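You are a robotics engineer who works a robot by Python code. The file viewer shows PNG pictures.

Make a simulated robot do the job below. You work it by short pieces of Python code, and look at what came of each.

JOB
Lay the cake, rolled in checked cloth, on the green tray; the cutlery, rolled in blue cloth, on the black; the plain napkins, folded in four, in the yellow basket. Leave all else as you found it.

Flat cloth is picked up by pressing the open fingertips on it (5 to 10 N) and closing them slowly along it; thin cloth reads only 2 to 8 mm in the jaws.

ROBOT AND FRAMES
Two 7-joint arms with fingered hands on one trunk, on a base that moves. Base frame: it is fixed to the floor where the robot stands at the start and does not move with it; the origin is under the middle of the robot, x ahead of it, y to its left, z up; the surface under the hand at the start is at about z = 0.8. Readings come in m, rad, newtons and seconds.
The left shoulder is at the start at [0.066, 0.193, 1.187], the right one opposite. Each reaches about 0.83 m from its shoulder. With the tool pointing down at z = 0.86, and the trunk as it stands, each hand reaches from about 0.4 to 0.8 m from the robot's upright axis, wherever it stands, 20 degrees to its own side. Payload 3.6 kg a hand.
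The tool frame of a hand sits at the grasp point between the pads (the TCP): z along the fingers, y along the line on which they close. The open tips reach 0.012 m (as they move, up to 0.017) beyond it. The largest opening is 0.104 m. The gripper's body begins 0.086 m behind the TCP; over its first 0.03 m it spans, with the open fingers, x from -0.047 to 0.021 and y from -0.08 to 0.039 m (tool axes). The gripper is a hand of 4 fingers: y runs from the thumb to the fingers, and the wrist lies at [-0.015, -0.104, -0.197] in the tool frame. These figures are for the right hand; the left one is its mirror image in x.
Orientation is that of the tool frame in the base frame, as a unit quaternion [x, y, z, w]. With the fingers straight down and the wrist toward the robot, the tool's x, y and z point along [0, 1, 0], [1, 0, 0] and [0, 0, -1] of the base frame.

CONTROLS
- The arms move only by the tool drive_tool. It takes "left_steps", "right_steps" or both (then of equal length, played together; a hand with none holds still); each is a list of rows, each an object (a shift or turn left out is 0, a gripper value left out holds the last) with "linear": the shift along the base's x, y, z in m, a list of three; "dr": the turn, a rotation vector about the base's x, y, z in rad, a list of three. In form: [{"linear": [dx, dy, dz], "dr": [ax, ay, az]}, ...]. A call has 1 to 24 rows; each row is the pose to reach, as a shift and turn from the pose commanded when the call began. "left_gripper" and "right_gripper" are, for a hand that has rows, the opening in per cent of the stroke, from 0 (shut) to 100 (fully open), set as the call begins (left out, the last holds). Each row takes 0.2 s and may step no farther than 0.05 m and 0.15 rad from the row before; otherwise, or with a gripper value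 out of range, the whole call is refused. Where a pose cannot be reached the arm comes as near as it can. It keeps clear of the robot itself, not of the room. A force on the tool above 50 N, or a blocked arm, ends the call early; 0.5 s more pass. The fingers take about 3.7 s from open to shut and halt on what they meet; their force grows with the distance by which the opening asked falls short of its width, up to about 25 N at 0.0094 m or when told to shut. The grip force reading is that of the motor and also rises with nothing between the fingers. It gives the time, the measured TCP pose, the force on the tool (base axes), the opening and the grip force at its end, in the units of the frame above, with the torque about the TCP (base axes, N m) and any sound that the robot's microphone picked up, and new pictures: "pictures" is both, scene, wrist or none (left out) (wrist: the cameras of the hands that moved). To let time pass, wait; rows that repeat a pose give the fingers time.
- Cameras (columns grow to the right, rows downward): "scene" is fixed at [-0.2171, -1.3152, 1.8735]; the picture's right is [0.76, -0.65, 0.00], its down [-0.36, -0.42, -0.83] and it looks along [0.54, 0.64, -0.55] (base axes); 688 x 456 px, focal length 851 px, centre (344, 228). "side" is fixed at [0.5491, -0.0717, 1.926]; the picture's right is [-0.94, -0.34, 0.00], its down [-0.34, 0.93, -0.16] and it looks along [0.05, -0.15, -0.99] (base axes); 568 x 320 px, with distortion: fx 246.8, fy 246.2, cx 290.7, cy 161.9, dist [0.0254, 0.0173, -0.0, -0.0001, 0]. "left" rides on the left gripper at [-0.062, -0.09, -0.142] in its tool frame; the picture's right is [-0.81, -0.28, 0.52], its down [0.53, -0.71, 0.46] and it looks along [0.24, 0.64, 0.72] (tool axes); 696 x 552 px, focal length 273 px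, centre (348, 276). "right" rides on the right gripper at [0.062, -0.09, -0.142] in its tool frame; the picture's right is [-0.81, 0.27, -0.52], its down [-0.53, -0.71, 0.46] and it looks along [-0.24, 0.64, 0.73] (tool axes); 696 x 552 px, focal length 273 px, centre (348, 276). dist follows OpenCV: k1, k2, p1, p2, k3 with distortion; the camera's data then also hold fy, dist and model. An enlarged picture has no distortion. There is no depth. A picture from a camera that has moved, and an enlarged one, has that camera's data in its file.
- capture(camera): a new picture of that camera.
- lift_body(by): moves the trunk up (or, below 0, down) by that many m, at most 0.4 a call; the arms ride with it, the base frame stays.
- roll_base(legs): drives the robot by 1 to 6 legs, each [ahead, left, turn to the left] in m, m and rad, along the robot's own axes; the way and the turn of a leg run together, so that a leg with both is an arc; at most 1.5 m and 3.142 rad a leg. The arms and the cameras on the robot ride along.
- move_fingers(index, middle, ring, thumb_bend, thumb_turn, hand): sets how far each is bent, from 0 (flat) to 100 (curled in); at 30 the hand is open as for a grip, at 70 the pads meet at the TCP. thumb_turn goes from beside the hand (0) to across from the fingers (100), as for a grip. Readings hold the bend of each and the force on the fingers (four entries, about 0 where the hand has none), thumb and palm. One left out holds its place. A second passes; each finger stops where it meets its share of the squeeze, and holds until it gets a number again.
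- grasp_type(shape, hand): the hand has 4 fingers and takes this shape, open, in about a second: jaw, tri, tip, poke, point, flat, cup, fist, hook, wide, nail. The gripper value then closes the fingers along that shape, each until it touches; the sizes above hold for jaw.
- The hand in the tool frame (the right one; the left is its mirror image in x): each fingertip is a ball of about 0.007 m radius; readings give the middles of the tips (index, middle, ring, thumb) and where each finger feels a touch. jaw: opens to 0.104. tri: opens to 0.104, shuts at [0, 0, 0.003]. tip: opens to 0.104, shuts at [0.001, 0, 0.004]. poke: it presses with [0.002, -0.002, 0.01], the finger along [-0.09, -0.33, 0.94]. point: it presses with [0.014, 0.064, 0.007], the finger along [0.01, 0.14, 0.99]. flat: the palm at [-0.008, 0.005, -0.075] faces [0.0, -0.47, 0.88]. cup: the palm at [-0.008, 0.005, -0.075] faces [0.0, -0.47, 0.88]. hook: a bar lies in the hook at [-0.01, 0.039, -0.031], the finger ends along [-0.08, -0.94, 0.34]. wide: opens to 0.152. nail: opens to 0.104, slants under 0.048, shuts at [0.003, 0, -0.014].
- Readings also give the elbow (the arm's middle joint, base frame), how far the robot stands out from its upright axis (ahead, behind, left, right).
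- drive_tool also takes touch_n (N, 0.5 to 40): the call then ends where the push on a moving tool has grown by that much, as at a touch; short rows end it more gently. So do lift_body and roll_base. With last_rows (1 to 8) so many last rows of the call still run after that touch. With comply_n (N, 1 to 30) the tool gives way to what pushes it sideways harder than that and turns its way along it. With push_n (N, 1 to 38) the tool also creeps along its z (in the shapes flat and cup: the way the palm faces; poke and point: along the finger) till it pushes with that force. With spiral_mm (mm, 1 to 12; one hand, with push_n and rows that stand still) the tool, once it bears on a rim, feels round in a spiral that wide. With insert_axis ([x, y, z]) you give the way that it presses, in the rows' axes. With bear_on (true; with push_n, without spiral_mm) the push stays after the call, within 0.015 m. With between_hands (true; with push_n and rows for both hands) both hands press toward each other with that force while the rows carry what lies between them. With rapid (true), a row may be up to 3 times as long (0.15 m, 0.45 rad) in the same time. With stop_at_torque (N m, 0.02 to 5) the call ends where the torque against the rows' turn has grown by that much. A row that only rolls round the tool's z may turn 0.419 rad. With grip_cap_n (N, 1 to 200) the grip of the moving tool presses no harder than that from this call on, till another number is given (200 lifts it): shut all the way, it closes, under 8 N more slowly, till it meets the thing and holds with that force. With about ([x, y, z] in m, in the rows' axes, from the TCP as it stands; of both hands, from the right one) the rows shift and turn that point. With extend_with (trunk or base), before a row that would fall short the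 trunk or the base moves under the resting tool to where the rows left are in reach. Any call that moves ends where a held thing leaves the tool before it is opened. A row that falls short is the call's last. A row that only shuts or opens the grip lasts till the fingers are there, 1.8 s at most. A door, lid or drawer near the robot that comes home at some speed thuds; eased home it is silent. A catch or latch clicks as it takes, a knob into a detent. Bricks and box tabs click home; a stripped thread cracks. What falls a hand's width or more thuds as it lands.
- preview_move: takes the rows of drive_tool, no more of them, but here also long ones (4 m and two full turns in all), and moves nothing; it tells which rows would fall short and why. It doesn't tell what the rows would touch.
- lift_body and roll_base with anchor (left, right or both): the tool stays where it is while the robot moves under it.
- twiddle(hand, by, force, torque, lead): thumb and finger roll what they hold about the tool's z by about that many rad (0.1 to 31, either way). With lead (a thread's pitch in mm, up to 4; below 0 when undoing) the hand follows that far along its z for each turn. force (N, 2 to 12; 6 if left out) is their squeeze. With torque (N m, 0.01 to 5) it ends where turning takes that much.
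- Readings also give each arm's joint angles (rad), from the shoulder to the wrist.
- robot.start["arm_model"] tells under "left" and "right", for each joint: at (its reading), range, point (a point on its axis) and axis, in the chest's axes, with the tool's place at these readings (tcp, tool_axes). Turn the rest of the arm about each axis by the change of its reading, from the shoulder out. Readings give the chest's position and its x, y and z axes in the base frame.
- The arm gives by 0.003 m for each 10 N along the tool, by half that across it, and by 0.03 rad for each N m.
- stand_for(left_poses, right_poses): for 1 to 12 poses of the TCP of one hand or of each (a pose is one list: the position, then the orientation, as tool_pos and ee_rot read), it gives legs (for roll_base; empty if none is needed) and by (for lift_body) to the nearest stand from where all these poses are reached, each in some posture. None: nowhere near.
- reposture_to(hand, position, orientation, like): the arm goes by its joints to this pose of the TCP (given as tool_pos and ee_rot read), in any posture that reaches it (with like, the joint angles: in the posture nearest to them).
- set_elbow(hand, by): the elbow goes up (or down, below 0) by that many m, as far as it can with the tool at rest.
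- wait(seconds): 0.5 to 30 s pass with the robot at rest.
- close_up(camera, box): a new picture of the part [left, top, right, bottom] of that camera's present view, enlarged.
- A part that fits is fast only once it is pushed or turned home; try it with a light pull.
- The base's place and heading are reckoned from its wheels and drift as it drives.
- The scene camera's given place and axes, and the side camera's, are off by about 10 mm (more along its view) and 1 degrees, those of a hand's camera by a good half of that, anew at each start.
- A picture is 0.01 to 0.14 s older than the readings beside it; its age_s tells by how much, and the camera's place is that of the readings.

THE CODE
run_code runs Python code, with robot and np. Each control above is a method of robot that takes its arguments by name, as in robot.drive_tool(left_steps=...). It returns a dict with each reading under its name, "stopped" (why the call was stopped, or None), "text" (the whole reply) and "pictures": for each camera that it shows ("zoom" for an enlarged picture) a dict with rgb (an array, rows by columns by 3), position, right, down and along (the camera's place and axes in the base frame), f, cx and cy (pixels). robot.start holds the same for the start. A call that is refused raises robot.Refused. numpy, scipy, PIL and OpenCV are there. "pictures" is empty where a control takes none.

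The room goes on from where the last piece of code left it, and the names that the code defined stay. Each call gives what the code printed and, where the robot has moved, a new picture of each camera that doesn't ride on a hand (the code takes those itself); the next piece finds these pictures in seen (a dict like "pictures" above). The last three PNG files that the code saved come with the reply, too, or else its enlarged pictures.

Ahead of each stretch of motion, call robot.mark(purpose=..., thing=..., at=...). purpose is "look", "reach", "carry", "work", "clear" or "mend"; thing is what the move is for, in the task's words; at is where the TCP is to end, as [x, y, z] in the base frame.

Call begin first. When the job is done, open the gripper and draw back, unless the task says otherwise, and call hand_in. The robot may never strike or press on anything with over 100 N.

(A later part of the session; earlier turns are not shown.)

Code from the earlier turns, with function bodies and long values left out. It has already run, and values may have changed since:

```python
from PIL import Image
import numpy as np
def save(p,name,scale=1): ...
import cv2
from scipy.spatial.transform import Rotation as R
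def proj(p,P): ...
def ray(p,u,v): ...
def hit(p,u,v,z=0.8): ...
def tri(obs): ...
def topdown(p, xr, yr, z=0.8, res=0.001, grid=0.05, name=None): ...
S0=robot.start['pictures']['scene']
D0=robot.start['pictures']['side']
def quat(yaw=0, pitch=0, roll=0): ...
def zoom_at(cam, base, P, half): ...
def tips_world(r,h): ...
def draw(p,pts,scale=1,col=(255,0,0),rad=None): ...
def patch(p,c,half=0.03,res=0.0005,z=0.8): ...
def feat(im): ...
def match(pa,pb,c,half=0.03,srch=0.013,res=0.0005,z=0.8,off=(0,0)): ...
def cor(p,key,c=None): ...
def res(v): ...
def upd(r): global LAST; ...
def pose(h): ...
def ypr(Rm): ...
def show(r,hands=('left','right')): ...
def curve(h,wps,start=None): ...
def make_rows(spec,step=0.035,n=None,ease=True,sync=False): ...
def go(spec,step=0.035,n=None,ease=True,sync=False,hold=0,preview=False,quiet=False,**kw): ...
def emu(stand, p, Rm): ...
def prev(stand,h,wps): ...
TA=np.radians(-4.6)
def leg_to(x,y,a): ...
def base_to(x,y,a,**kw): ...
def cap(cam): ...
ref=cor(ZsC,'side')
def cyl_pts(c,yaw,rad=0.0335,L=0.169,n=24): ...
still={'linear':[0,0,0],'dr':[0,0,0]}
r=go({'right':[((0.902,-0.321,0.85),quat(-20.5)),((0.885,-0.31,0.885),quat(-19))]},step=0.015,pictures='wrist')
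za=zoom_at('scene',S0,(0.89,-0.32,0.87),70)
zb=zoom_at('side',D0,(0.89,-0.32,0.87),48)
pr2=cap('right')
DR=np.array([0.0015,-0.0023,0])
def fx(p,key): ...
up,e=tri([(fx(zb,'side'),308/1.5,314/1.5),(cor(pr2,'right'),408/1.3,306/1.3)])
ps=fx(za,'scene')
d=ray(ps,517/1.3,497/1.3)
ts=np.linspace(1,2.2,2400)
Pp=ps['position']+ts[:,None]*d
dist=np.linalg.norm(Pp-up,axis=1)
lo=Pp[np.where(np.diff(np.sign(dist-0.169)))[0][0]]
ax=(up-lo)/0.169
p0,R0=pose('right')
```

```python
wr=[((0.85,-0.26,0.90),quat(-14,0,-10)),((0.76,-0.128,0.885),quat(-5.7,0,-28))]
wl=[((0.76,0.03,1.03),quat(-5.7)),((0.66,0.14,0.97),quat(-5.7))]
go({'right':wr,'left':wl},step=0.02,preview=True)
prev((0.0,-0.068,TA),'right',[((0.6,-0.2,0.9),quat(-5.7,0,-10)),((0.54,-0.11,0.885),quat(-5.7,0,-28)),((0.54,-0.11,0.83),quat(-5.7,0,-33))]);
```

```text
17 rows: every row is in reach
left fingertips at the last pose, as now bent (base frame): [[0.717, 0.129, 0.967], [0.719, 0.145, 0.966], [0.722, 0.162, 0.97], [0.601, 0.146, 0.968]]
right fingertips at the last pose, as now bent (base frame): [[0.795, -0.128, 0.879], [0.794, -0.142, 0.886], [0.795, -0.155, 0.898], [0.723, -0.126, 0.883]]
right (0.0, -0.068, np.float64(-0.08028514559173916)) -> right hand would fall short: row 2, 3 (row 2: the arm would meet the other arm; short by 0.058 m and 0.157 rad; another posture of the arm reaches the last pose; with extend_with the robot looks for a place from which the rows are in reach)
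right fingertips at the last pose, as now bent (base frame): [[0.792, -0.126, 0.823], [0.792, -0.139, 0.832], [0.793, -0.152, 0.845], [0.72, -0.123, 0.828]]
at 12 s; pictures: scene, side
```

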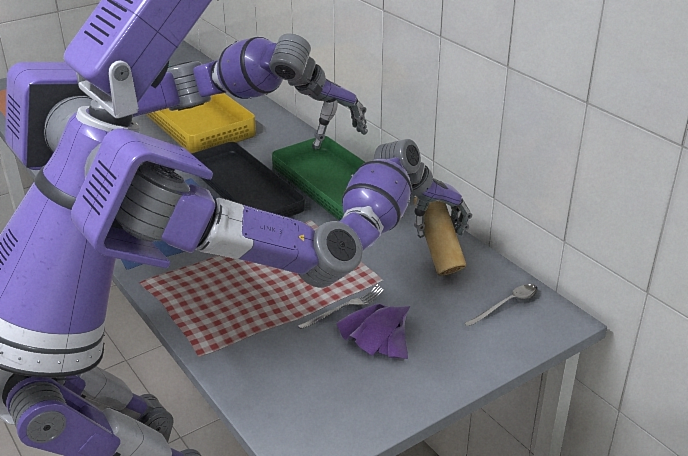

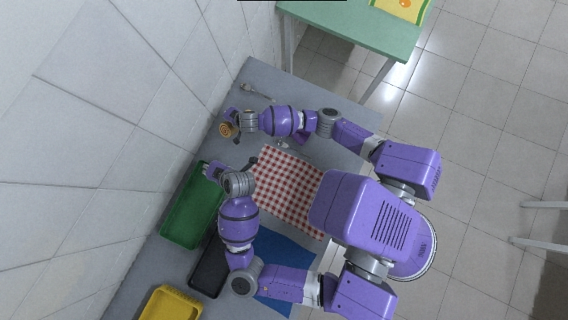

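```python
robot.mark(purpose='carry',thing='the cake',at=[0.54,-0.108,0.835])
r=go({'right':wr,'left':wl},step=0.02,right_gripper=0,grip_cap_n=5.5)
print(r.get('right_touch'))
if r['stopped'] is None and r['right_opening']>0.045:
    r=base_to(0.0,-0.066,TA)
    print(r.get('right_touch'))
pr3=cap('right'); pl3=cap('left')
Image.fromarray(np.hstack([pl3['rgb'],pr3['rgb']]).astype(np.uint8)).save('z1.png')
p0,R0=pose('right')
za=zoom_at('scene',S0,p0,100); zb=zoom_at('side',D0,p0,70)
save(za,'z2.png',1.3); save(zb,'z3.png',1.5)
```

```text
t 15.3 stopped: None base [0.2177, -0.084, -0.079]
  right pos [0.76, -0.1278, 0.8849] ypr [ -5.7   0.4 -27.9] F [-0.2, -1.0, -2.0] open 0.054 grip 5.3 [2.6, 1.5, 0.1, 0.0, 4.1, 0.2] elbow [0.534, -0.293, 1.023]
  left pos [0.66, 0.1401, 0.9701] ypr [-5.8 -0.1 -0.2] F [0.0, -0.3, -0.2] open 0.1038 grip 0.2 [0.1, 0.0, 0.1, 0.1, 0.0, 0.0] elbow [0.385, 0.399, 1.158]
  > left joints allow a turn about the tool's z of: [4.014, -1.745]
  > right joints allow a turn about the tool's z of: [1.047, -2.094]
[[0.0052, 0.0279, 0.0023], [-0.0106, 0.0289, 0.004], None, [0.0017, -0.0293, 0.0036]]
t 17.3 stopped: None base [0.0018, -0.0716, -0.09]
  left pos [0.4461, 0.1562, 0.9703] ypr [-6.2 -0.1 -0.1] F [-0.3, 0.1, -0.3] open 0.1038 grip 0.1 [0.0, 0.0, 0.0, 0.0, 0.1, 0.0] elbow [0.173, 0.416, 1.157]
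  right pos [0.5445, -0.1126, 0.8853] ypr [ -6.1   0.4 -27.8] F [-0.4, -0.7, -1.9] open 0.0534 grip 5.4 [2.5, 1.5, 0.1, 0.0, 3.9, 0.2] elbow [0.318, -0.276, 1.023]
  chest [0.0503, -0.0732, 1.1963] stands out [0.61, 0.26, 0.57, 0.26]
[[0.0042, 0.0284, 0.0032], [-0.0097, 0.0285, 0.0034], None, [0.0003, -0.0307, 0.0027]]
at 17 s; pictures: scene, side, z1.png, z2.png, z3.png
```

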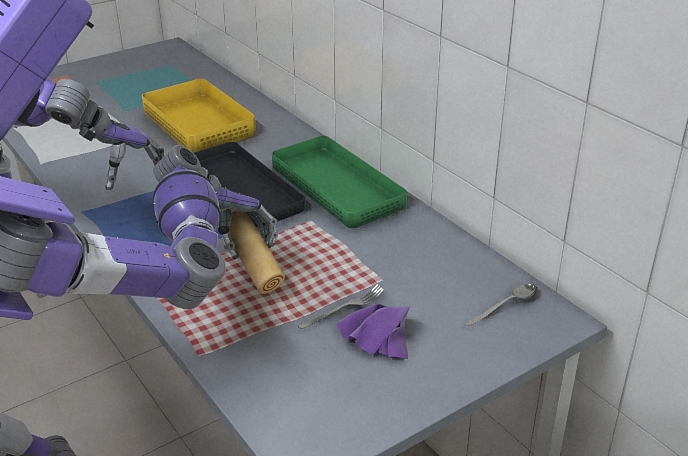

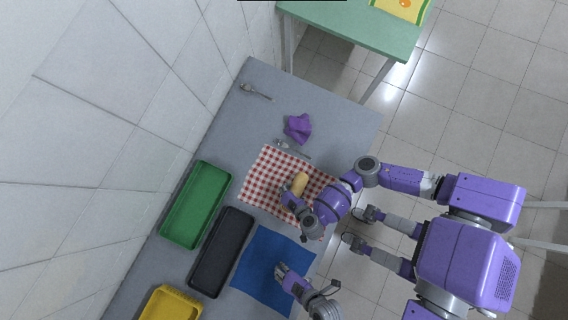

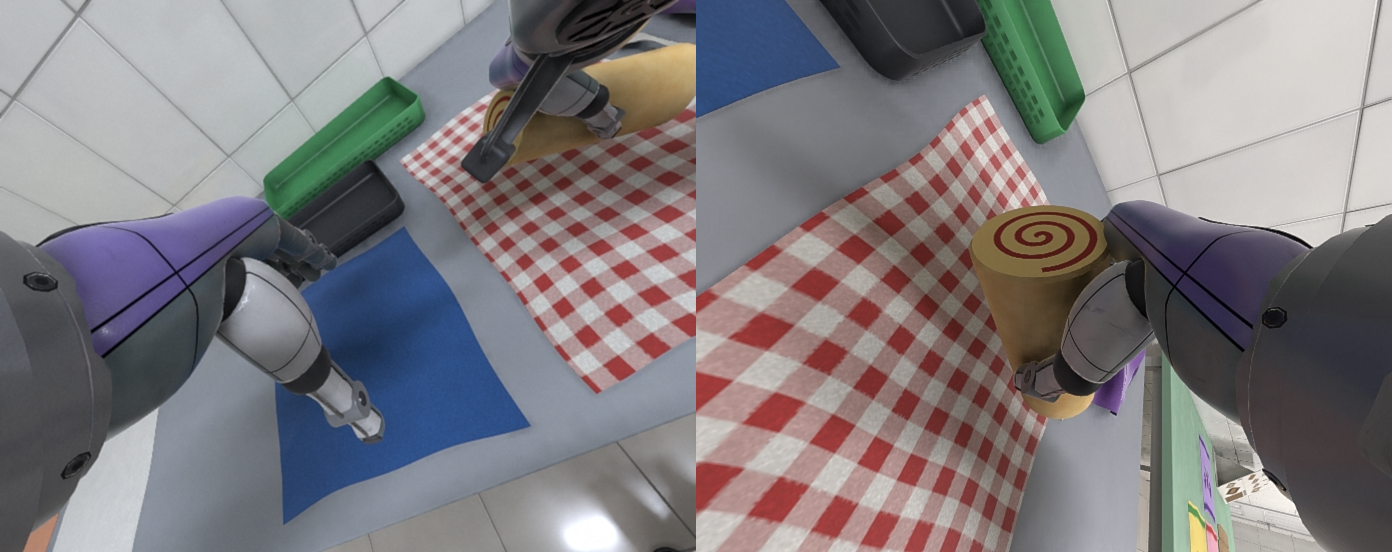

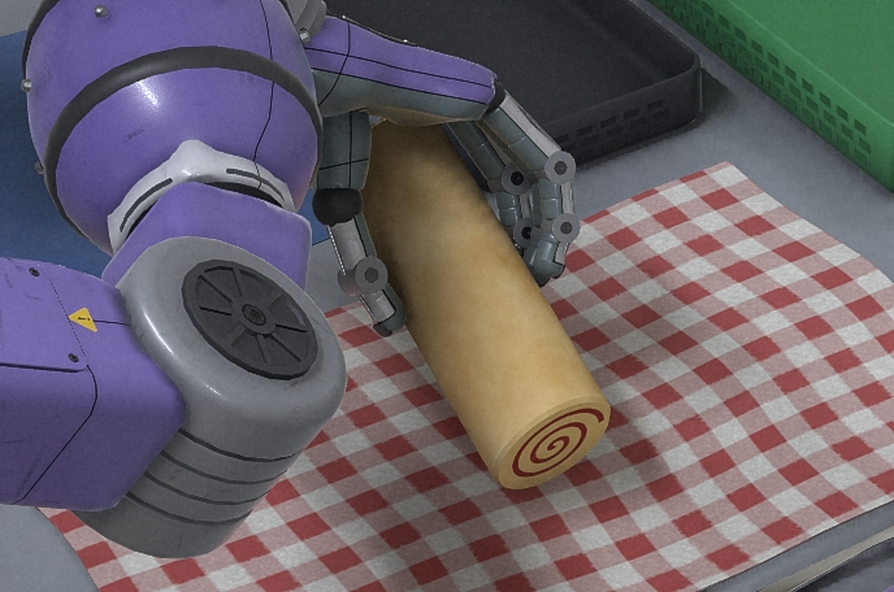

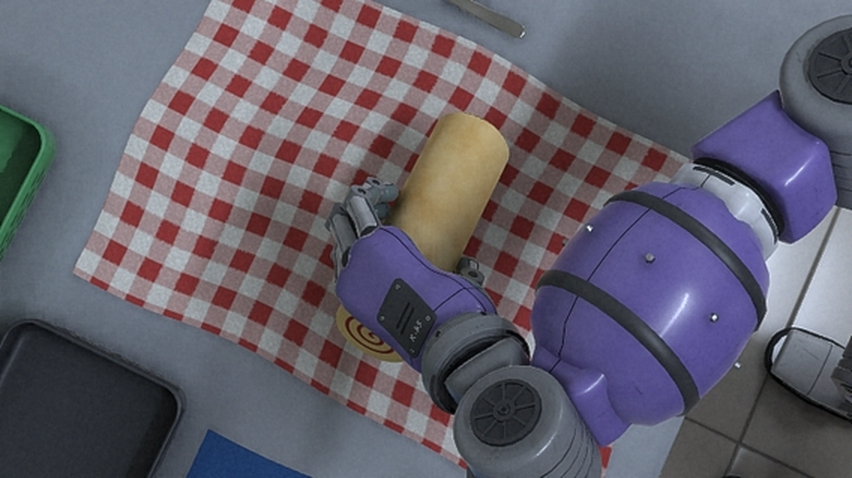

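```python
zz=robot.close_up(camera='right',box=[400,400,592,552])['pictures']['zoom']; 
Image.fromarray(np.rot90(zz['rgb'],1).astype(np.uint8)).resize((828,1044),Image.LANCZOS).save('z1.png')
zz=robot.close_up(camera='scene',box=[20,30,260,189])['pictures']['zoom']; save(zz,'z2.png',1.4)
def drift(cs,pics,ref,z=0.8014):
    out=[]
    for c in cs:
        for key,p in pics:
            q,mx=match(ref,cor(p,key),c,z=z)
            if mx>0.93: out.append(q[:2]-c); print(c,key,np.round((q[:2]-c)*1000,1),round(mx,2))
    return np.median(out,0) if out else None
print(drift([(0.39,0.02),(0.45,0.01),(0.45,-0.066),(0.53,0.008),(0.61,0.0),(0.68,-0.02),(0.75,-0.02),(0.45,-0.146)],(('left',pl3),('right',pr3)),ref))
up,e=tri([(fx(zb,'side'),372/1.5,328/1.5),(cor(pr3,'right'),1040-696,237)]); print(up,e)
ps=fx(za,'scene'); d=ray(ps,555/1.3,444/1.3)
Pp=ps['position']+ts[:,None]*d; dist=np.linalg.norm(Pp-up,axis=1)
lo=Pp[np.where(np.diff(np.sign(dist-0.169)))[0][0]]; print(lo)
ax=(up-lo)/0.169; print('tilt',np.degrees(np.arcsin(ax[2])),'yaw',np.degrees(np.arctan2(-ax[0],ax[1])),'centre',(up+lo)/2,'lowest',lo[2]-0.033*np.sqrt(1-ax[2]**2))
p0,R0=pose('right'); print('centre in tool',R0.inv().apply((up+lo)/2-p0))
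```

```text
(0.39, 0.02) left [ 0. -3.] 0.98
(0.45, -0.066) left [-0.5 -3. ] 0.98
(0.45, -0.066) right [-0.5 -1. ] 0.98
(0.53, 0.008) left [ 0.  -3.5] 0.98
(0.61, 0.0) left [ 0. -4.] 0.97
(0.61, 0.0) right [-1. -2.] 0.97
(0.68, -0.02) left [-1. -4.] 0.95
(0.68, -0.02) right [-2.  -2.5] 0.95
(0.75, -0.02) left [-0.5 -4.5] 0.96
(0.75, -0.02) right [-2.  -2.5] 0.97
(0.45, -0.146) right [-1.  0.] 0.93
[-0.0005 -0.003 ]
[ 0.55972379 -0.04877343  0.91387305] [0.00010522644935875252, 0.00010522644935867016]
[ 0.53204799 -0.20570364  0.85755536]
tilt 19.465596103689858 yaw -10.001689812787252 centre [ 0.54588589 -0.12723853  0.8857142 ] lowest 0.826441580785013
centre in tool [-0.01293763  0.00297482  0.00633618]
at 17 s; pictures: z1.png, z2.png
```

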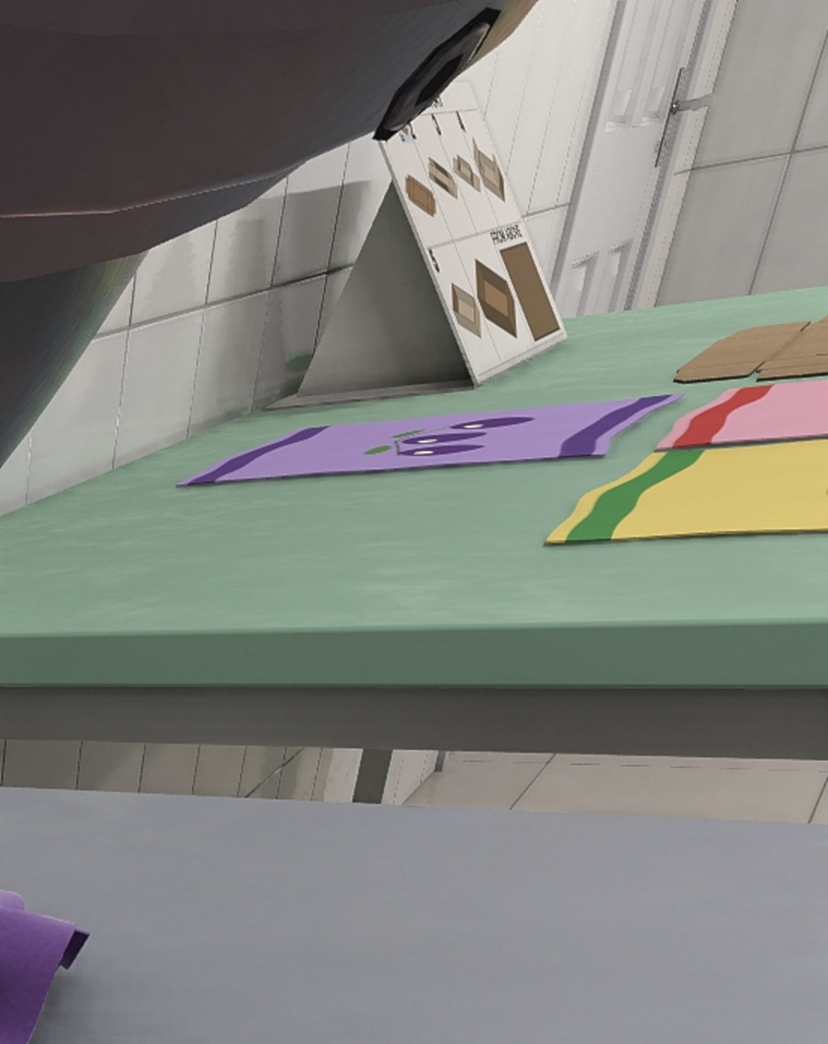

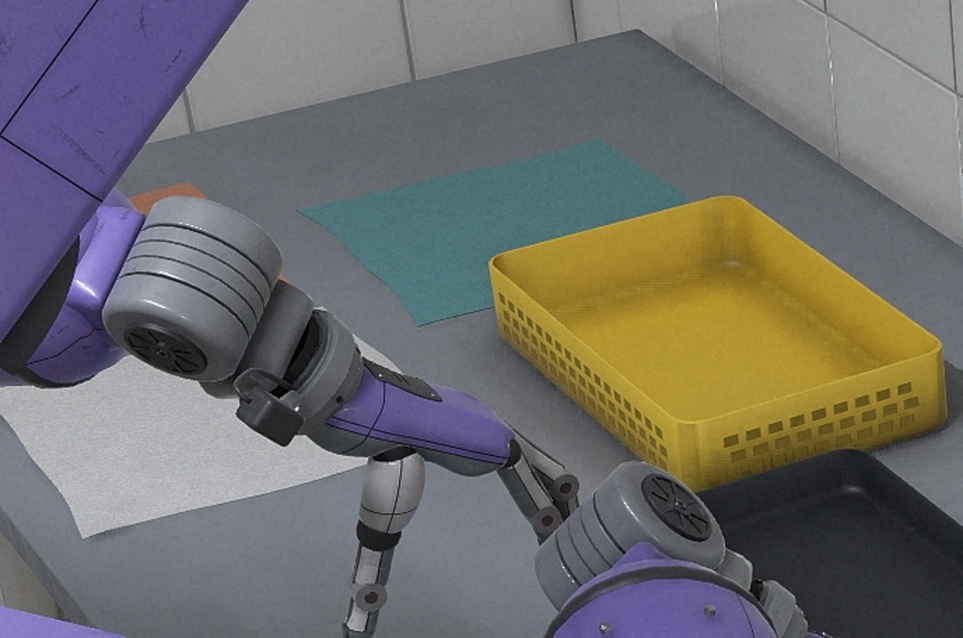

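```python
r=go({'right':[((0.539,-0.121,0.861),quat(-4.5,0,-27)),((0.5395,-0.112,0.847),quat(-4.5,0,-24)),((0.540,-0.107,0.836),quat(-4.5,0,-20))]},step=0.008,pictures='wrist')
print(r.get('right_touch'))
p0,R0=pose('right'); DR=np.array([-0.0005,-0.003,0])
za=zoom_at('scene',S0,p0,100); zb=zoom_at('side',D0,p0,70)
cp=cyl_pts((0.541,-0.120,0.835),-5.7)
Image.fromarray(draw(fx(za,'scene'),cp,1.3)).save('z1.png'); Image.fromarray(draw(fx(zb,'side'),cp,1.5)).save('z2.png')
Image.fromarray(draw(cor(r['pictures']['right'],'right'),cp,1.3)).save('z3.png')
```

```text
t 19.8 stopped: None base [0.0014, -0.0716, -0.09]
  right pos [0.5401, -0.107, 0.8358] ypr [ -4.4   0.  -19.9] F [-0.3, -0.7, -1.4] open 0.054 grip 5.7 [2.7, 1.3, 0.4, 0.0, 4.1, 0.0] elbow [0.296, -0.295, 0.994]
  > right joints allow a turn about the tool's z of: [1.047, -2.094]
[[0.0064, 0.0281, 0.0042], [-0.0097, 0.0281, 0.0035], [-0.0258, 0.0283, 0.0018], [0.0006, -0.0291, 0.0034]]
at 20 s; pictures: scene, side, z1.png, z2.png, z3.png
```

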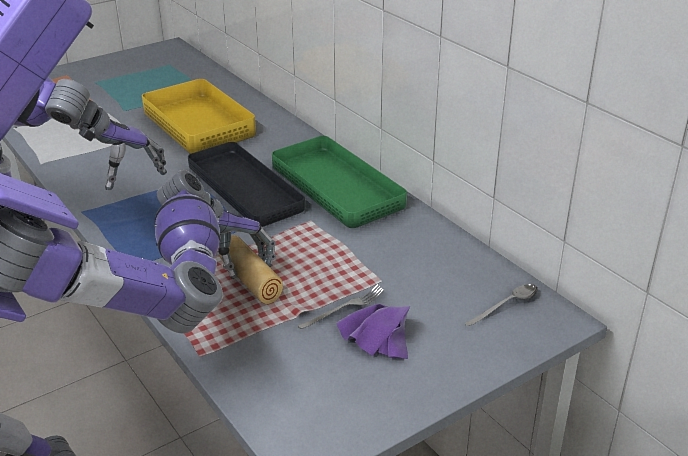

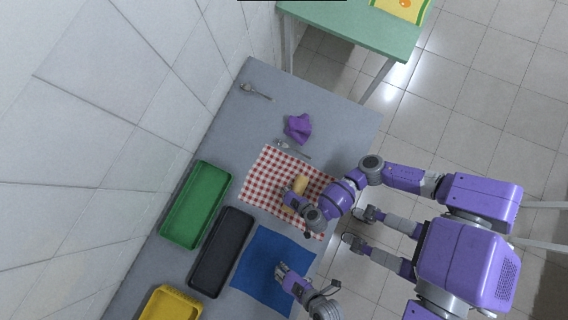

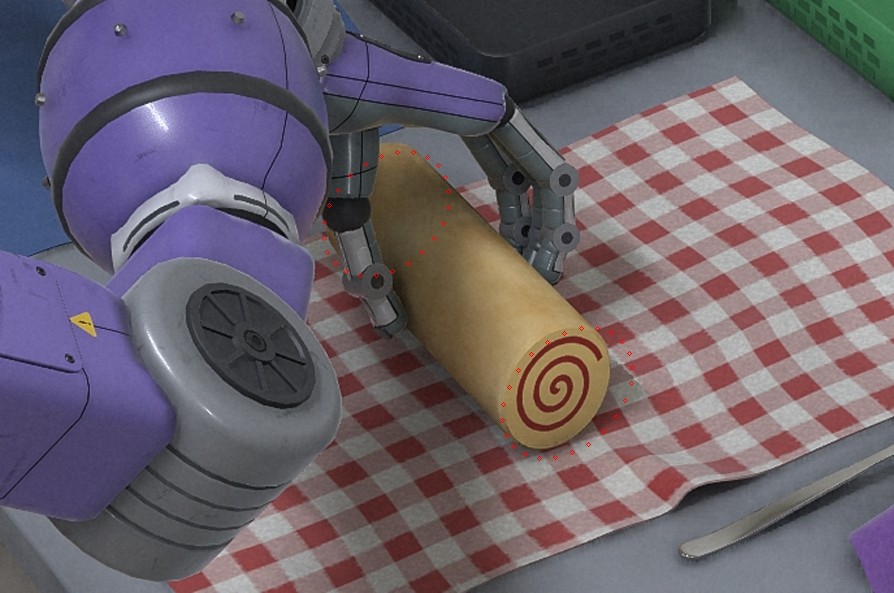

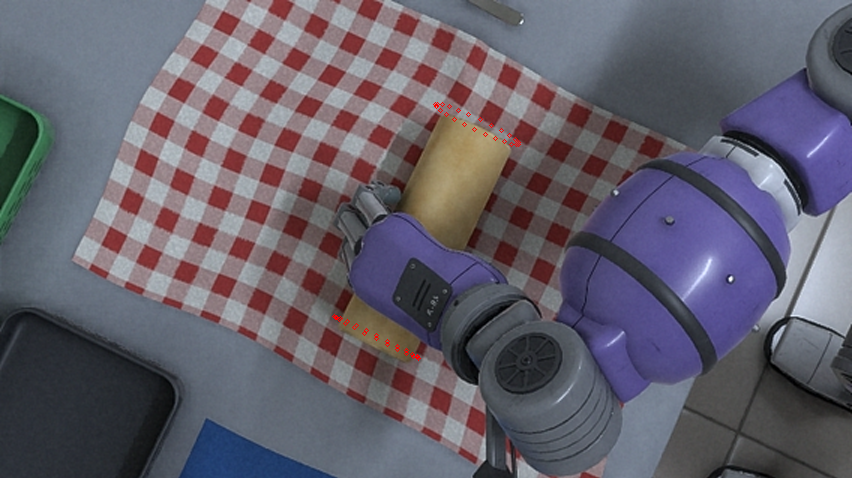

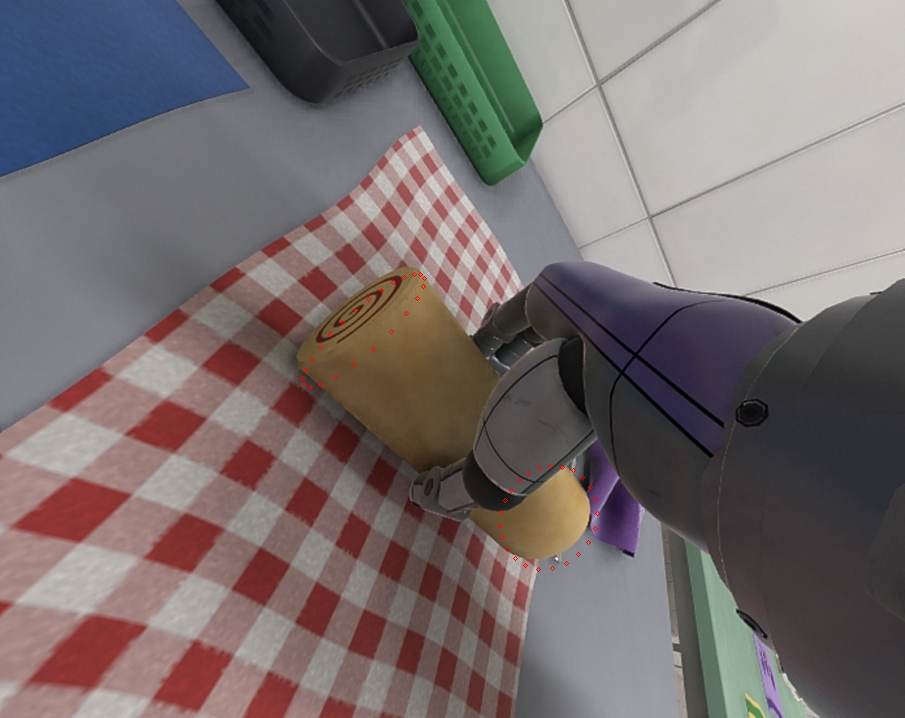

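```python
r=go({'right':[((0.540,-0.111,0.831),quat(-4.5,0,-19))]},n=2,ease=False)
robot.mark(purpose='clear',thing='the cake',at=[0.54,-0.1,0.9])
r=upd(robot.drive_tool(right_steps=[still],right_gripper=85)); show(r,['right'])
CY=-5.7
wr=[((0.538,-0.104,0.865),quat(-5,0,-15)),((0.50,-0.125,0.905),quat(CY,0,-6)),((0.372,-0.205,0.86),quat(CY))]
wl=[((0.41,0.06,0.91),quat(CY)),((0.392,0.017,0.86),quat(CY))]
go({'right':wr,'left':wl},step=0.025,preview=True)
```

```text
t 20.5 stopped: None base [0.0014, -0.0716, -0.09]
  right pos [0.5398, -0.1101, 0.8331] ypr [ -4.5  -0.  -19.3] F [-0.1, 0.6, 2.8] open 0.054 grip 6.2 [2.6, 1.3, 0.6, 0.0, 4.2, 0.0] elbow [0.294, -0.299, 0.992]
  > right joints allow a turn about the tool's z of: [1.047, -2.094]
t 22.4 stopped: None base [0.0014, -0.0716, -0.09]
  right pos [0.5399, -0.1102, 0.8331] ypr [ -4.5   0.1 -19.3] F [-0.4, -0.6, 0.6] open 0.0894 grip 0.1 [0.0, 0.1, 0.0, 0.1, 0.0, 0.0] elbow [0.294, -0.299, 0.992]
  > right joints allow a turn about the tool's z of: [1.047, -2.094]
12 rows: left hand would fall short: row 6, 7 (row 6: joint 4 at its end (1 is at the shoulder); short by 0.01 m and 0.0 rad; another posture of the arm reaches the last pose; with extend_with the robot looks for a place from which the rows are in reach)
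left fingertips at the last pose, as now bent (base frame): [[0.45, 0.005, 0.857], [0.452, 0.022, 0.856], [0.455, 0.039, 0.86], [0.334, 0.023, 0.858]]
right fingertips at the last pose, as now bent (base frame): [[0.424, -0.205, 0.854], [0.422, -0.222, 0.854], [0.42, -0.239, 0.858], [0.321, -0.201, 0.855]]
at 22 s; pictures: scene, side
```

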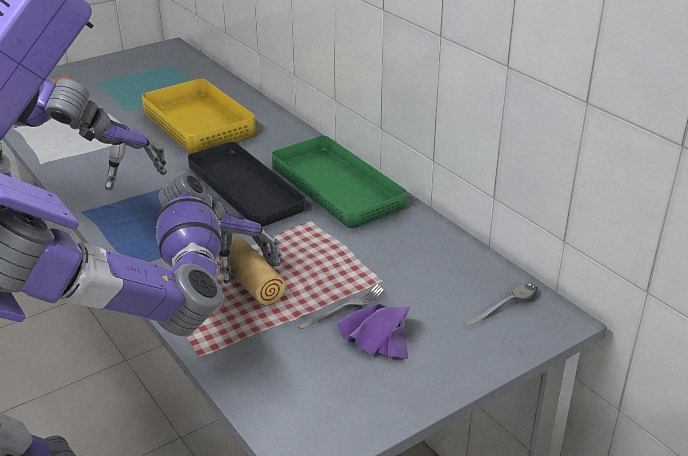

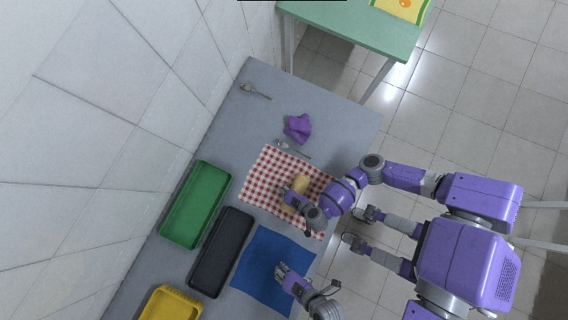

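```python
r=go({'right':[((0.538,-0.102,0.862),quat(-5,0,-16)),((0.525,-0.108,0.895),quat(CY,0,-10))],'left':[((0.44,0.125,0.915),quat(CY))]},n=4,ease=False,left_gripper=30,quiet=True)
robot.mark(purpose='reach',thing='the near edge of the checked cloth',at=[0.37,-0.207,0.812])
r=go({'right':[((0.44,-0.165,0.885),quat(CY,0,-4)),((0.372,-0.207,0.845),quat(CY))],'left':[((0.415,0.07,0.875),quat(CY)),((0.393,0.017,0.845),quat(CY))]},step=0.022,right_gripper=30,pictures='wrist')
PL=cor(r['pictures']['left'],'left'); PR=cor(r['pictures']['right'],'right')
print(r['left_fingertips'],r['right_fingertips'])
Image.fromarray(np.hstack([PL['rgb'],PR['rgb']]).astype(np.uint8)).save('z1.png')
zb=zoom_at('side',D0,(0.5,-0.11,0.8),80)
a=topdown(fx(zb,'side'),(0.28,0.68),(-0.32,0.1),z=0.8014,res=0.0007); 
b=topdown(PL,(0.28,0.68),(-0.32,0.1),z=0.8014,res=0.0007); c=topdown(PR,(0.28,0.68),(-0.32,0.1),z=0.8014,res=0.0007)
Image.fromarray(a).save('z2.png'); Image.fromarray(np.hstack([b,c])).save('z3.png')
```

```text
t 26.2 stopped: None base [0.0014, -0.0716, -0.09]
  right pos [0.3722, -0.2066, 0.8447] ypr [-5.4  0.2 -0.1] F [-0.1, 0.1, 0.1] open 0.0312 grip 0.0 [0.1, 0.0, 0.1, 0.1, 0.0, 0.0] elbow [0.151, -0.465, 0.966]
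  left pos [0.3931, 0.0172, 0.8447] ypr [-5.6 -0.  -0.2] F [0.0, 0.1, -0.1] open 0.0321 grip 0.0 [0.0, 0.1, 0.0, 0.0, 0.1, 0.0] elbow [0.24, 0.327, 1.013]
  > left joints allow a turn about the tool's z of: [4.538, -0.524]
  > right joints allow a turn about the tool's z of: [0.349, -4.712]
[[-0.006, 0.0228, 0.0048], [0.0107, 0.0224, 0.0044], [0.0269, 0.0236, 0.0002], [0.0001, -0.0226, 0.0029]] [[0.0065, 0.0213, 0.0044], [-0.0109, 0.0229, 0.0036], [-0.0273, 0.0235, 0.0001], [-0.0004, -0.0226, 0.0025]]
at 26 s; pictures: scene, side, z1.png, z2.png, z3.png
```

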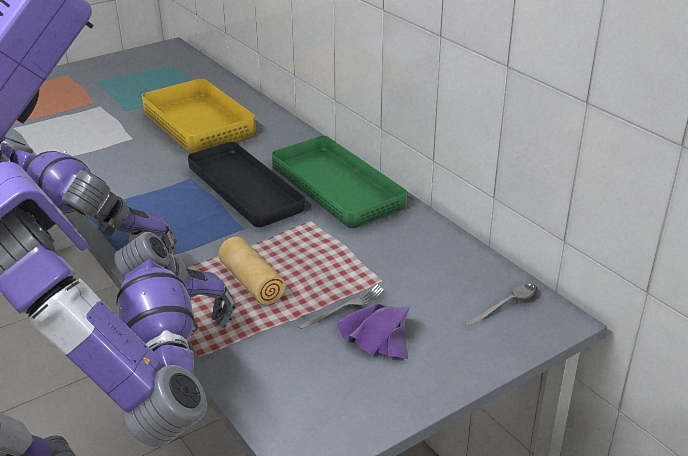

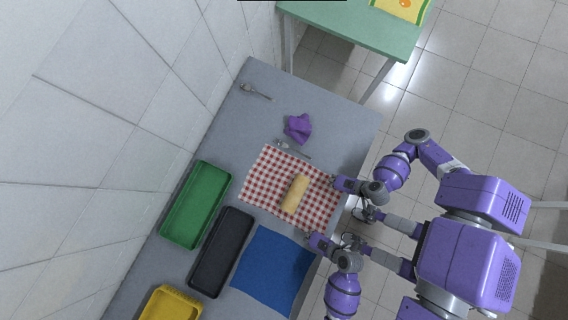

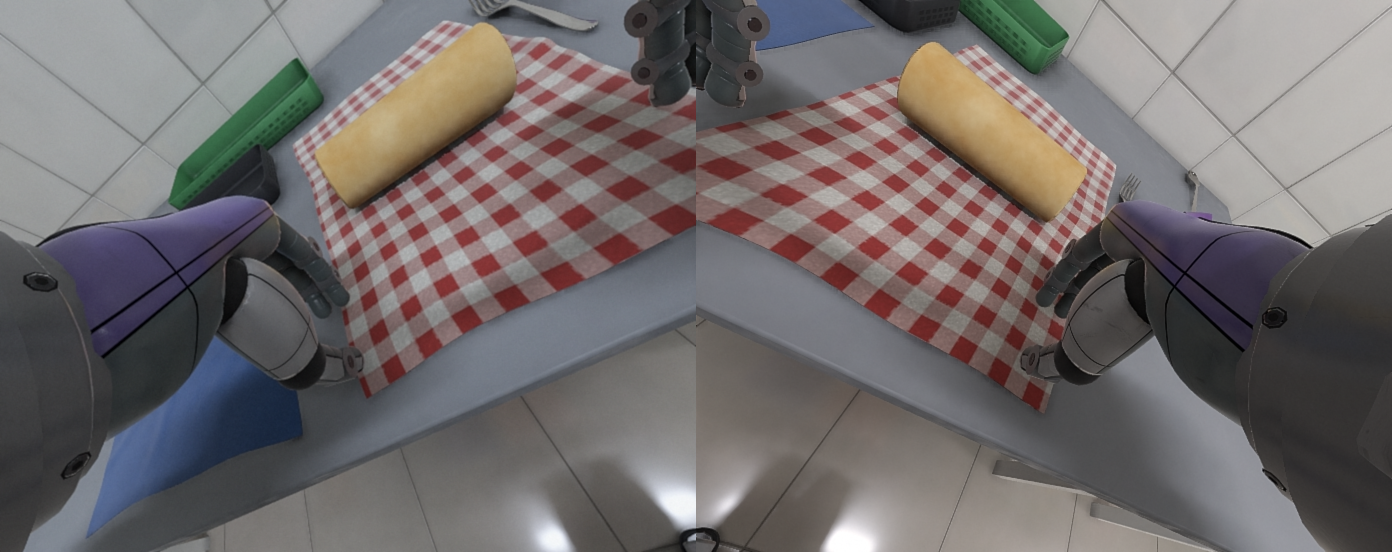

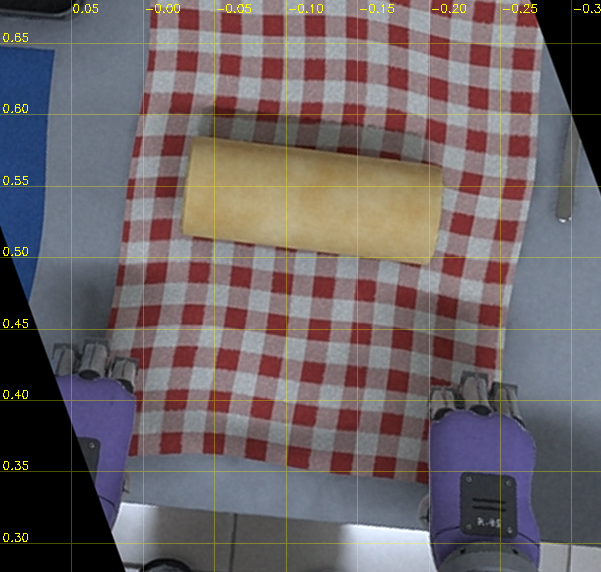

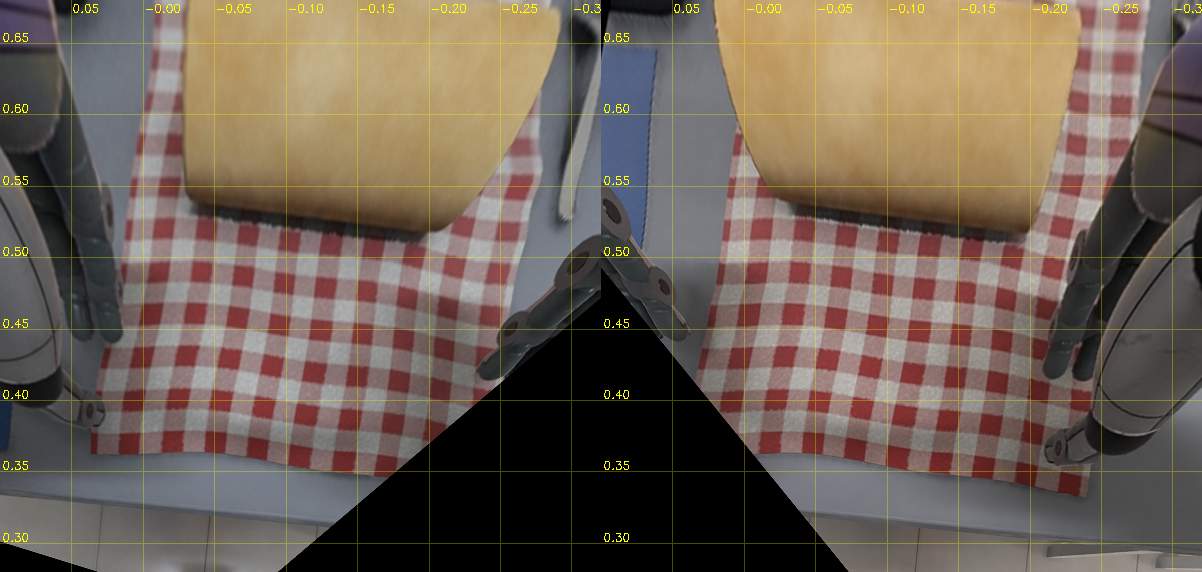

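```python
Zfar=robot.close_up(camera='scene',box=[0,30,270,209])['pictures']['zoom']
class Fr:
    def __init__(s,c,yaw): s.c=np.array([c[0],c[1],0.]); s.yaw=yaw; s.R=R.from_euler('z',yaw,degrees=True)
    def __call__(s,u,v,z): return s.c+s.R.apply([u,v,z])
    def inv(s,p): return s.R.inv().apply(np.array(p,float)-s.c)
    def q(s,yaw=0,pitch=0,roll=0): return quat(s.yaw+yaw,pitch,roll)
F=Fr((0.540,-0.117),-6.0)
r=go({'left':[(F(-0.162,0.112,0.816),F.q(0,-2))],'right':[(F(-0.164,-0.116,0.816),F.q(0,-2))]},n=3,ease=False,quiet=True)
r=upd(robot.drive_tool(left_steps=[still]*3,right_steps=[still]*3,push_n=6,pictures='wrist')); show(r)
print(r.get('left_touch'),r.get('right_touch'))
Image.fromarray(np.hstack([r['pictures']['left']['rgb'],r['pictures']['right']['rgb']]).astype(np.uint8)).save('z1.png')
topdown(cor(Zfar,'scene'),(0.35,1.15),(0.35,1.4),z=0.8014,res=0.001,name='z2.png');
```

```text
t 28.3 stopped: None base [0.0014, -0.0716, -0.09]
  left pos [0.3899, 0.0114, 0.8126] ypr [-6.2 -1.6  0.2] F [-0.5, 0.1, 7.6] open 0.033 grip 0.0 [0.1, 0.1, 0.0, 0.1, 0.1, 0.0] elbow [0.229, 0.322, 0.999]
  right pos [0.3644, -0.2152, 0.813] ypr [-5.8 -1.9  0.1] F [-0.5, -0.1, 7.1] open 0.0318 grip 0.0 [0.0, 0.0, 0.0, 0.0, 1.2, 0.1] elbow [0.124, -0.475, 0.965]
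  > left joints allow a turn about the tool's z of: [5.061, -0.524]
  > right joints allow a turn about the tool's z of: [1.222, -5.061]
None [None, None, None, [0.0028, -0.026, 0.0111]]
at 28 s; pictures: scene, side, z1.png, z2.png
```

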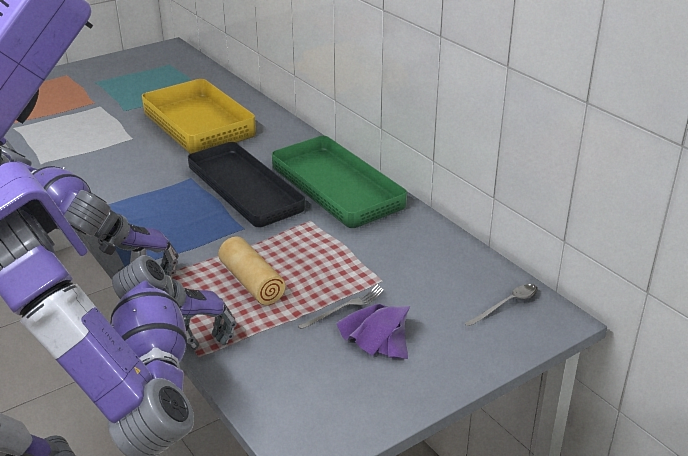

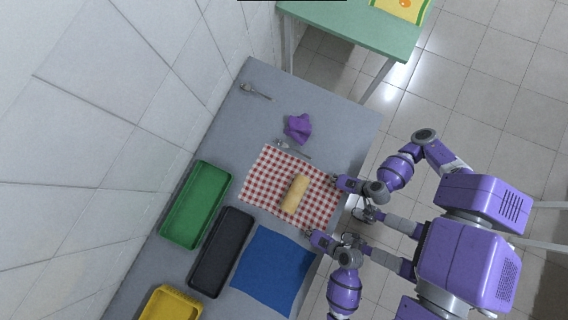

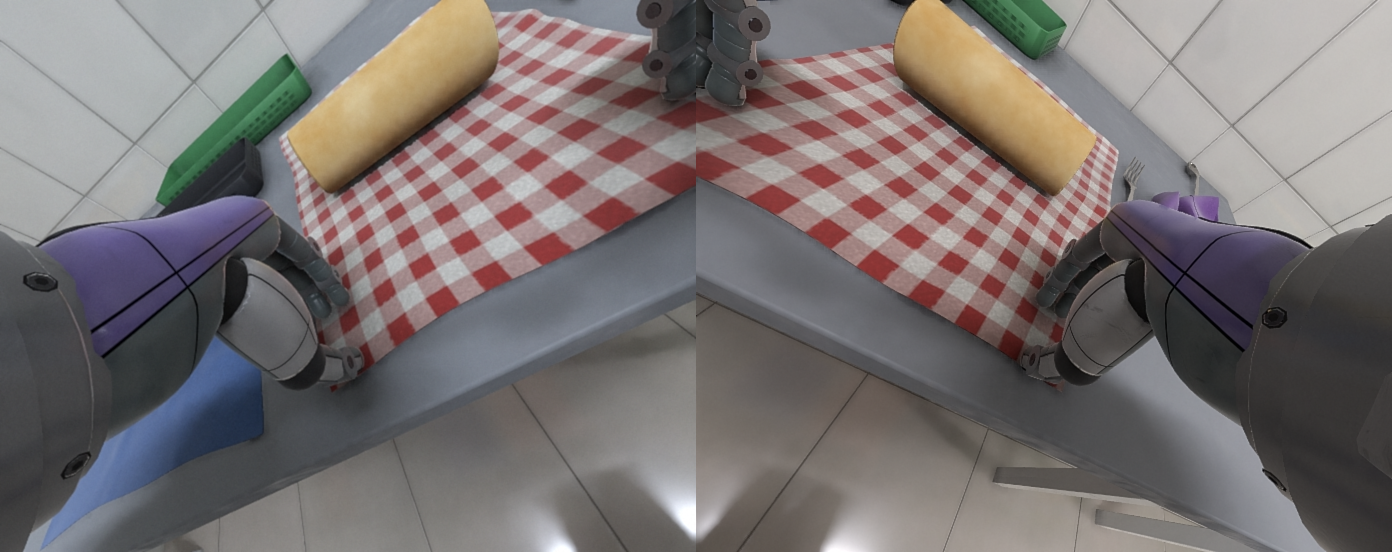

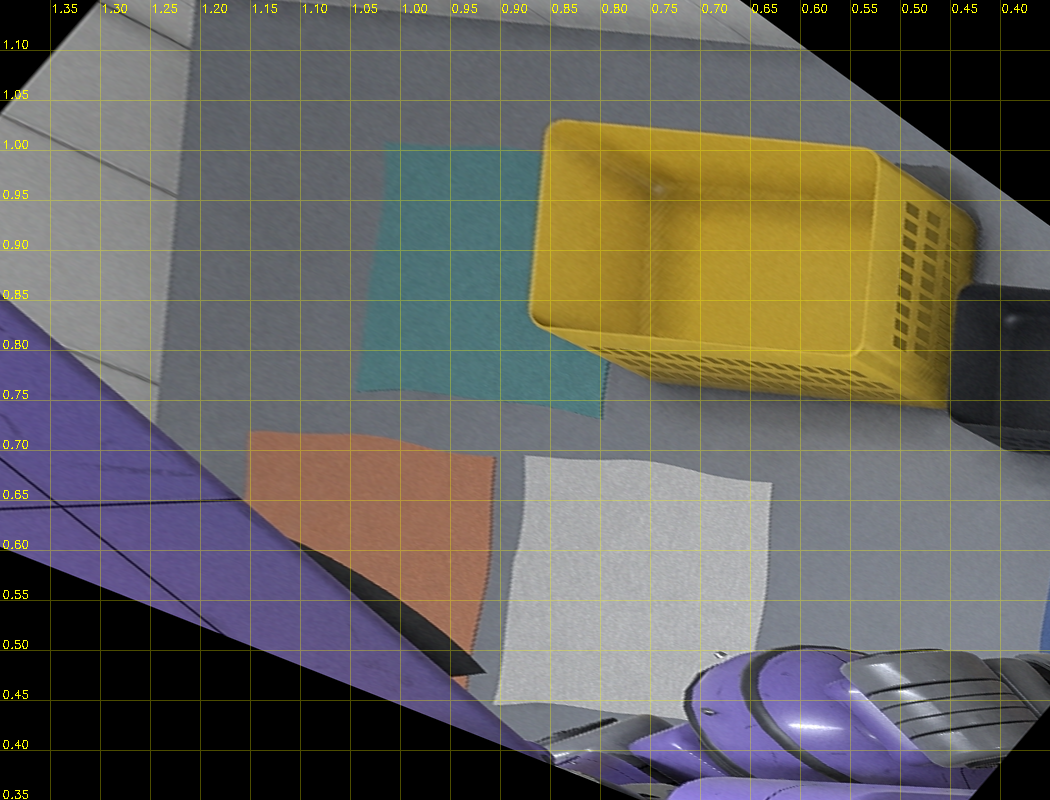

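```python
def lin_rows(d,n,hold=0): 
    d=np.array(d,float); return [{'linear':[float(x) for x in d*min(1,(i+1)/n)],'dr':[0,0,0]} for i in range(n+hold)]
d=F.R.apply([0.013,0,0])
r=upd(robot.drive_tool(left_steps=lin_rows(d,6,2),right_steps=lin_rows(d,6,2),left_gripper=0,right_gripper=0,push_n=6,grip_cap_n=200,pictures='wrist')); show(r)
print(r.get('left_touch'),r.get('right_touch')); print(r['left_fingertips'],r['right_fingertips'])
def both_zoom(box_l=(230,220,480,418),name='z1.png',s=1):
    a=robot.close_up(camera='left',box=list(box_l))['pictures']['zoom']
    b=robot.close_up(camera='right',box=[696-box_l[2],box_l[1],696-box_l[0],box_l[3]])['pictures']['zoom']
    Image.fromarray(np.hstack([a['rgb'],b['rgb']]).astype(np.uint8)).save(name); return a,b
both_zoom();
```

```text
t 30.4 stopped: None base [0.0014, -0.0716, -0.09]
  left pos [0.4028, 0.0096, 0.8134] ypr [-6.2 -1.8  0.1] F [-0.6, -0.9, 6.7] open 0.0 grip 25.3 [0.1, 0.0, 0.1, 0.0, 0.0, 0.0] elbow [0.234, 0.319, 0.999]
  right pos [0.3784, -0.2162, 0.8136] ypr [-5.8 -2.3  0.1] F [-0.3, 0.3, 6.5] open 0.0 grip 25.0 [0.1, 0.1, 0.1, 0.1, 0.0, 0.0] elbow [0.13, -0.473, 0.965]
  > left joints allow a turn about the tool's z of: [4.712, -0.524]
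  > right joints allow a turn about the tool's z of: [1.222, -4.712]
None None
[[-0.0085, 0.0042, 0.0052], [0.0106, 0.0031, 0.0041], [0.0271, 0.0001, 0.0013], [0.0009, -0.008, 0.0042]] [[0.0063, 0.0012, 0.0041], [-0.0096, -0.0003, 0.0053], [-0.0277, -0.0013, 0.0008], [0.0002, -0.0095, 0.004]]
at 31 s; pictures: scene, side, z1.png
```

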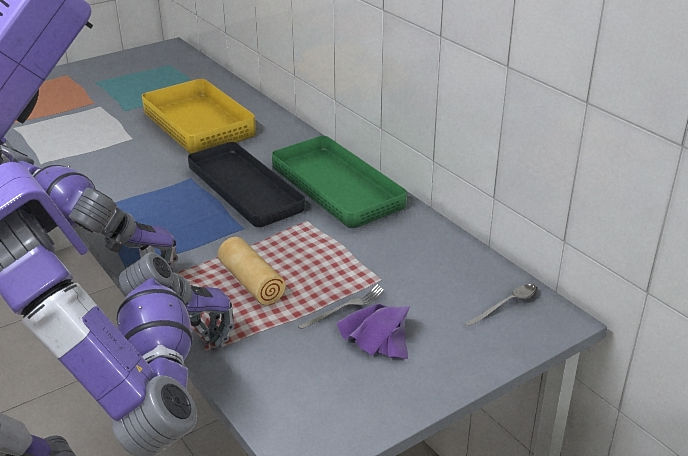

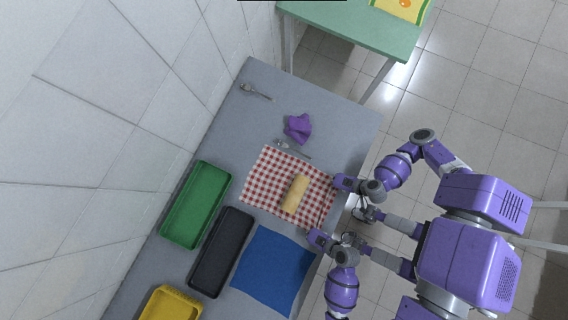

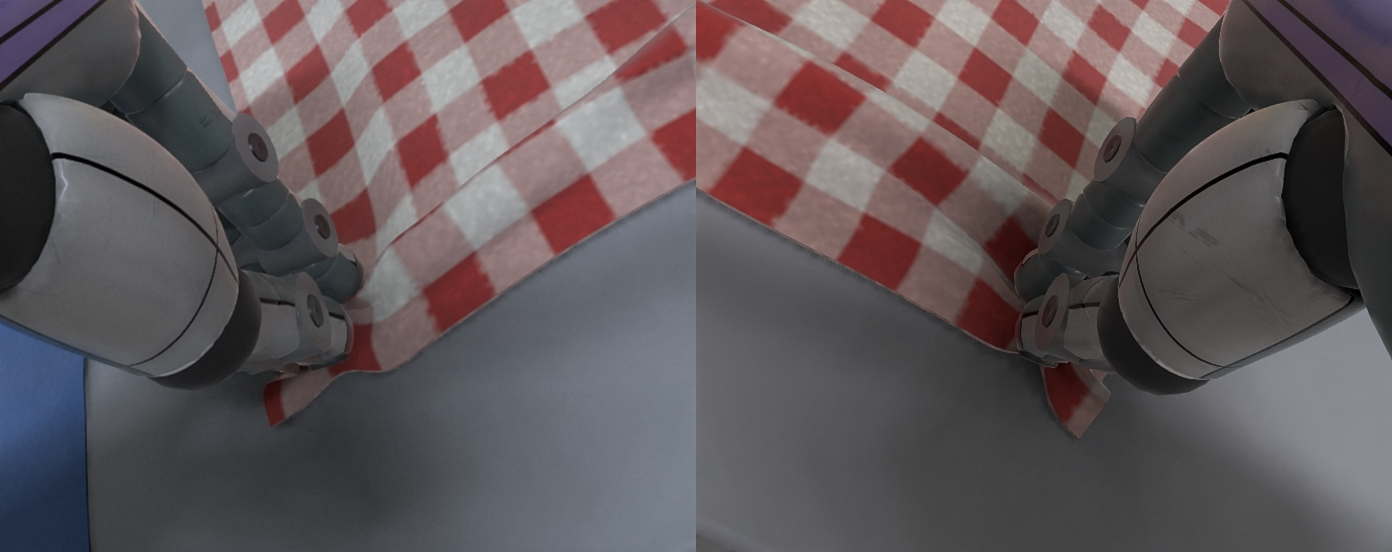

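```python
robot.mark(purpose='work',thing='roll the cake in the checked cloth',at=list(map(float,F(0.045,-0.116,0.85))))
def sym(wps,vl=0.112,vr=-0.116):
    # wps: (u,z,pitch,roll outward)
    return {'left':[(F(u,vl,z),F.q(0,p,-ro)) for u,z,p,ro in wps],'right':[(F(u,vr,z),F.q(0,p,ro)) for u,z,p,ro in wps]}
def looks(c,name='z1.png',hs=90,hd=70,r=None):
    za=zoom_at('scene',S0,c,hs); zb=zoom_at('side',D0,c,hd)
    A=np.asarray(za['rgb']).astype(np.uint8); B=cv2.resize(np.asarray(zb['rgb']).astype(np.uint8),(812,456),interpolation=cv2.INTER_CUBIC)
    Image.fromarray(np.hstack([A,B])).save(name); return fx(za,'scene'),fx(zb,'side')
def hands_pic(r=None,name='z2.png'):
    ps={h:(r['pictures'][h] if r is not None and h in r['pictures'] else cap(h)) for h in ('left','right')}
    Image.fromarray(np.hstack([ps['left']['rgb'],ps['right']['rgb']]).astype(np.uint8)).save(name)
    return cor(ps['left'],'left'),cor(ps['right'],'right')
sp=sym([(-0.137,0.84,3,2),(-0.095,0.885,12,6)])
go(sp,step=0.016,preview=True)
r=go(sp,step=0.016,pictures='wrist')
looks(F(-0.04,0,0.85)); hands_pic(r);
```

```text
8 rows: every row is in reach
left fingertips at the last pose, as now bent (base frame): [[0.459, -0.003, 0.878], [0.461, 0.014, 0.876], [0.46, 0.032, 0.878], [0.45, 0.007, 0.879]]
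right fingertips at the last pose, as now bent (base frame): [[0.435, -0.217, 0.879], [0.431, -0.232, 0.877], [0.429, -0.25, 0.879], [0.424, -0.222, 0.88]]
t 33.1 stopped: None base [0.0014, -0.0716, -0.09]
  left pos [0.4579, 0.0046, 0.8822] ypr [-6.1 11.7 -6.2] F [-0.2, -0.3, -0.5] open 0.0 grip 24.5 [0.0, 0.0, 0.1, 0.1, 0.0, 0.0] elbow [0.282, 0.306, 1.034]
  right pos [0.4329, -0.2226, 0.882] ypr [-5.9 11.9  6.1] F [0.1, 1.0, -0.5] open 0.0 grip 3.2 [0.0, 0.0, 0.0, 0.1, 0.0, 0.1] elbow [0.196, -0.463, 0.991]
  > left joints allow a turn about the tool's z of: [3.84, -1.92]
  > right joints allow a turn about the tool's z of: [1.92, -3.84]
at 33 s; pictures: scene, side, z1.png, z2.png
```

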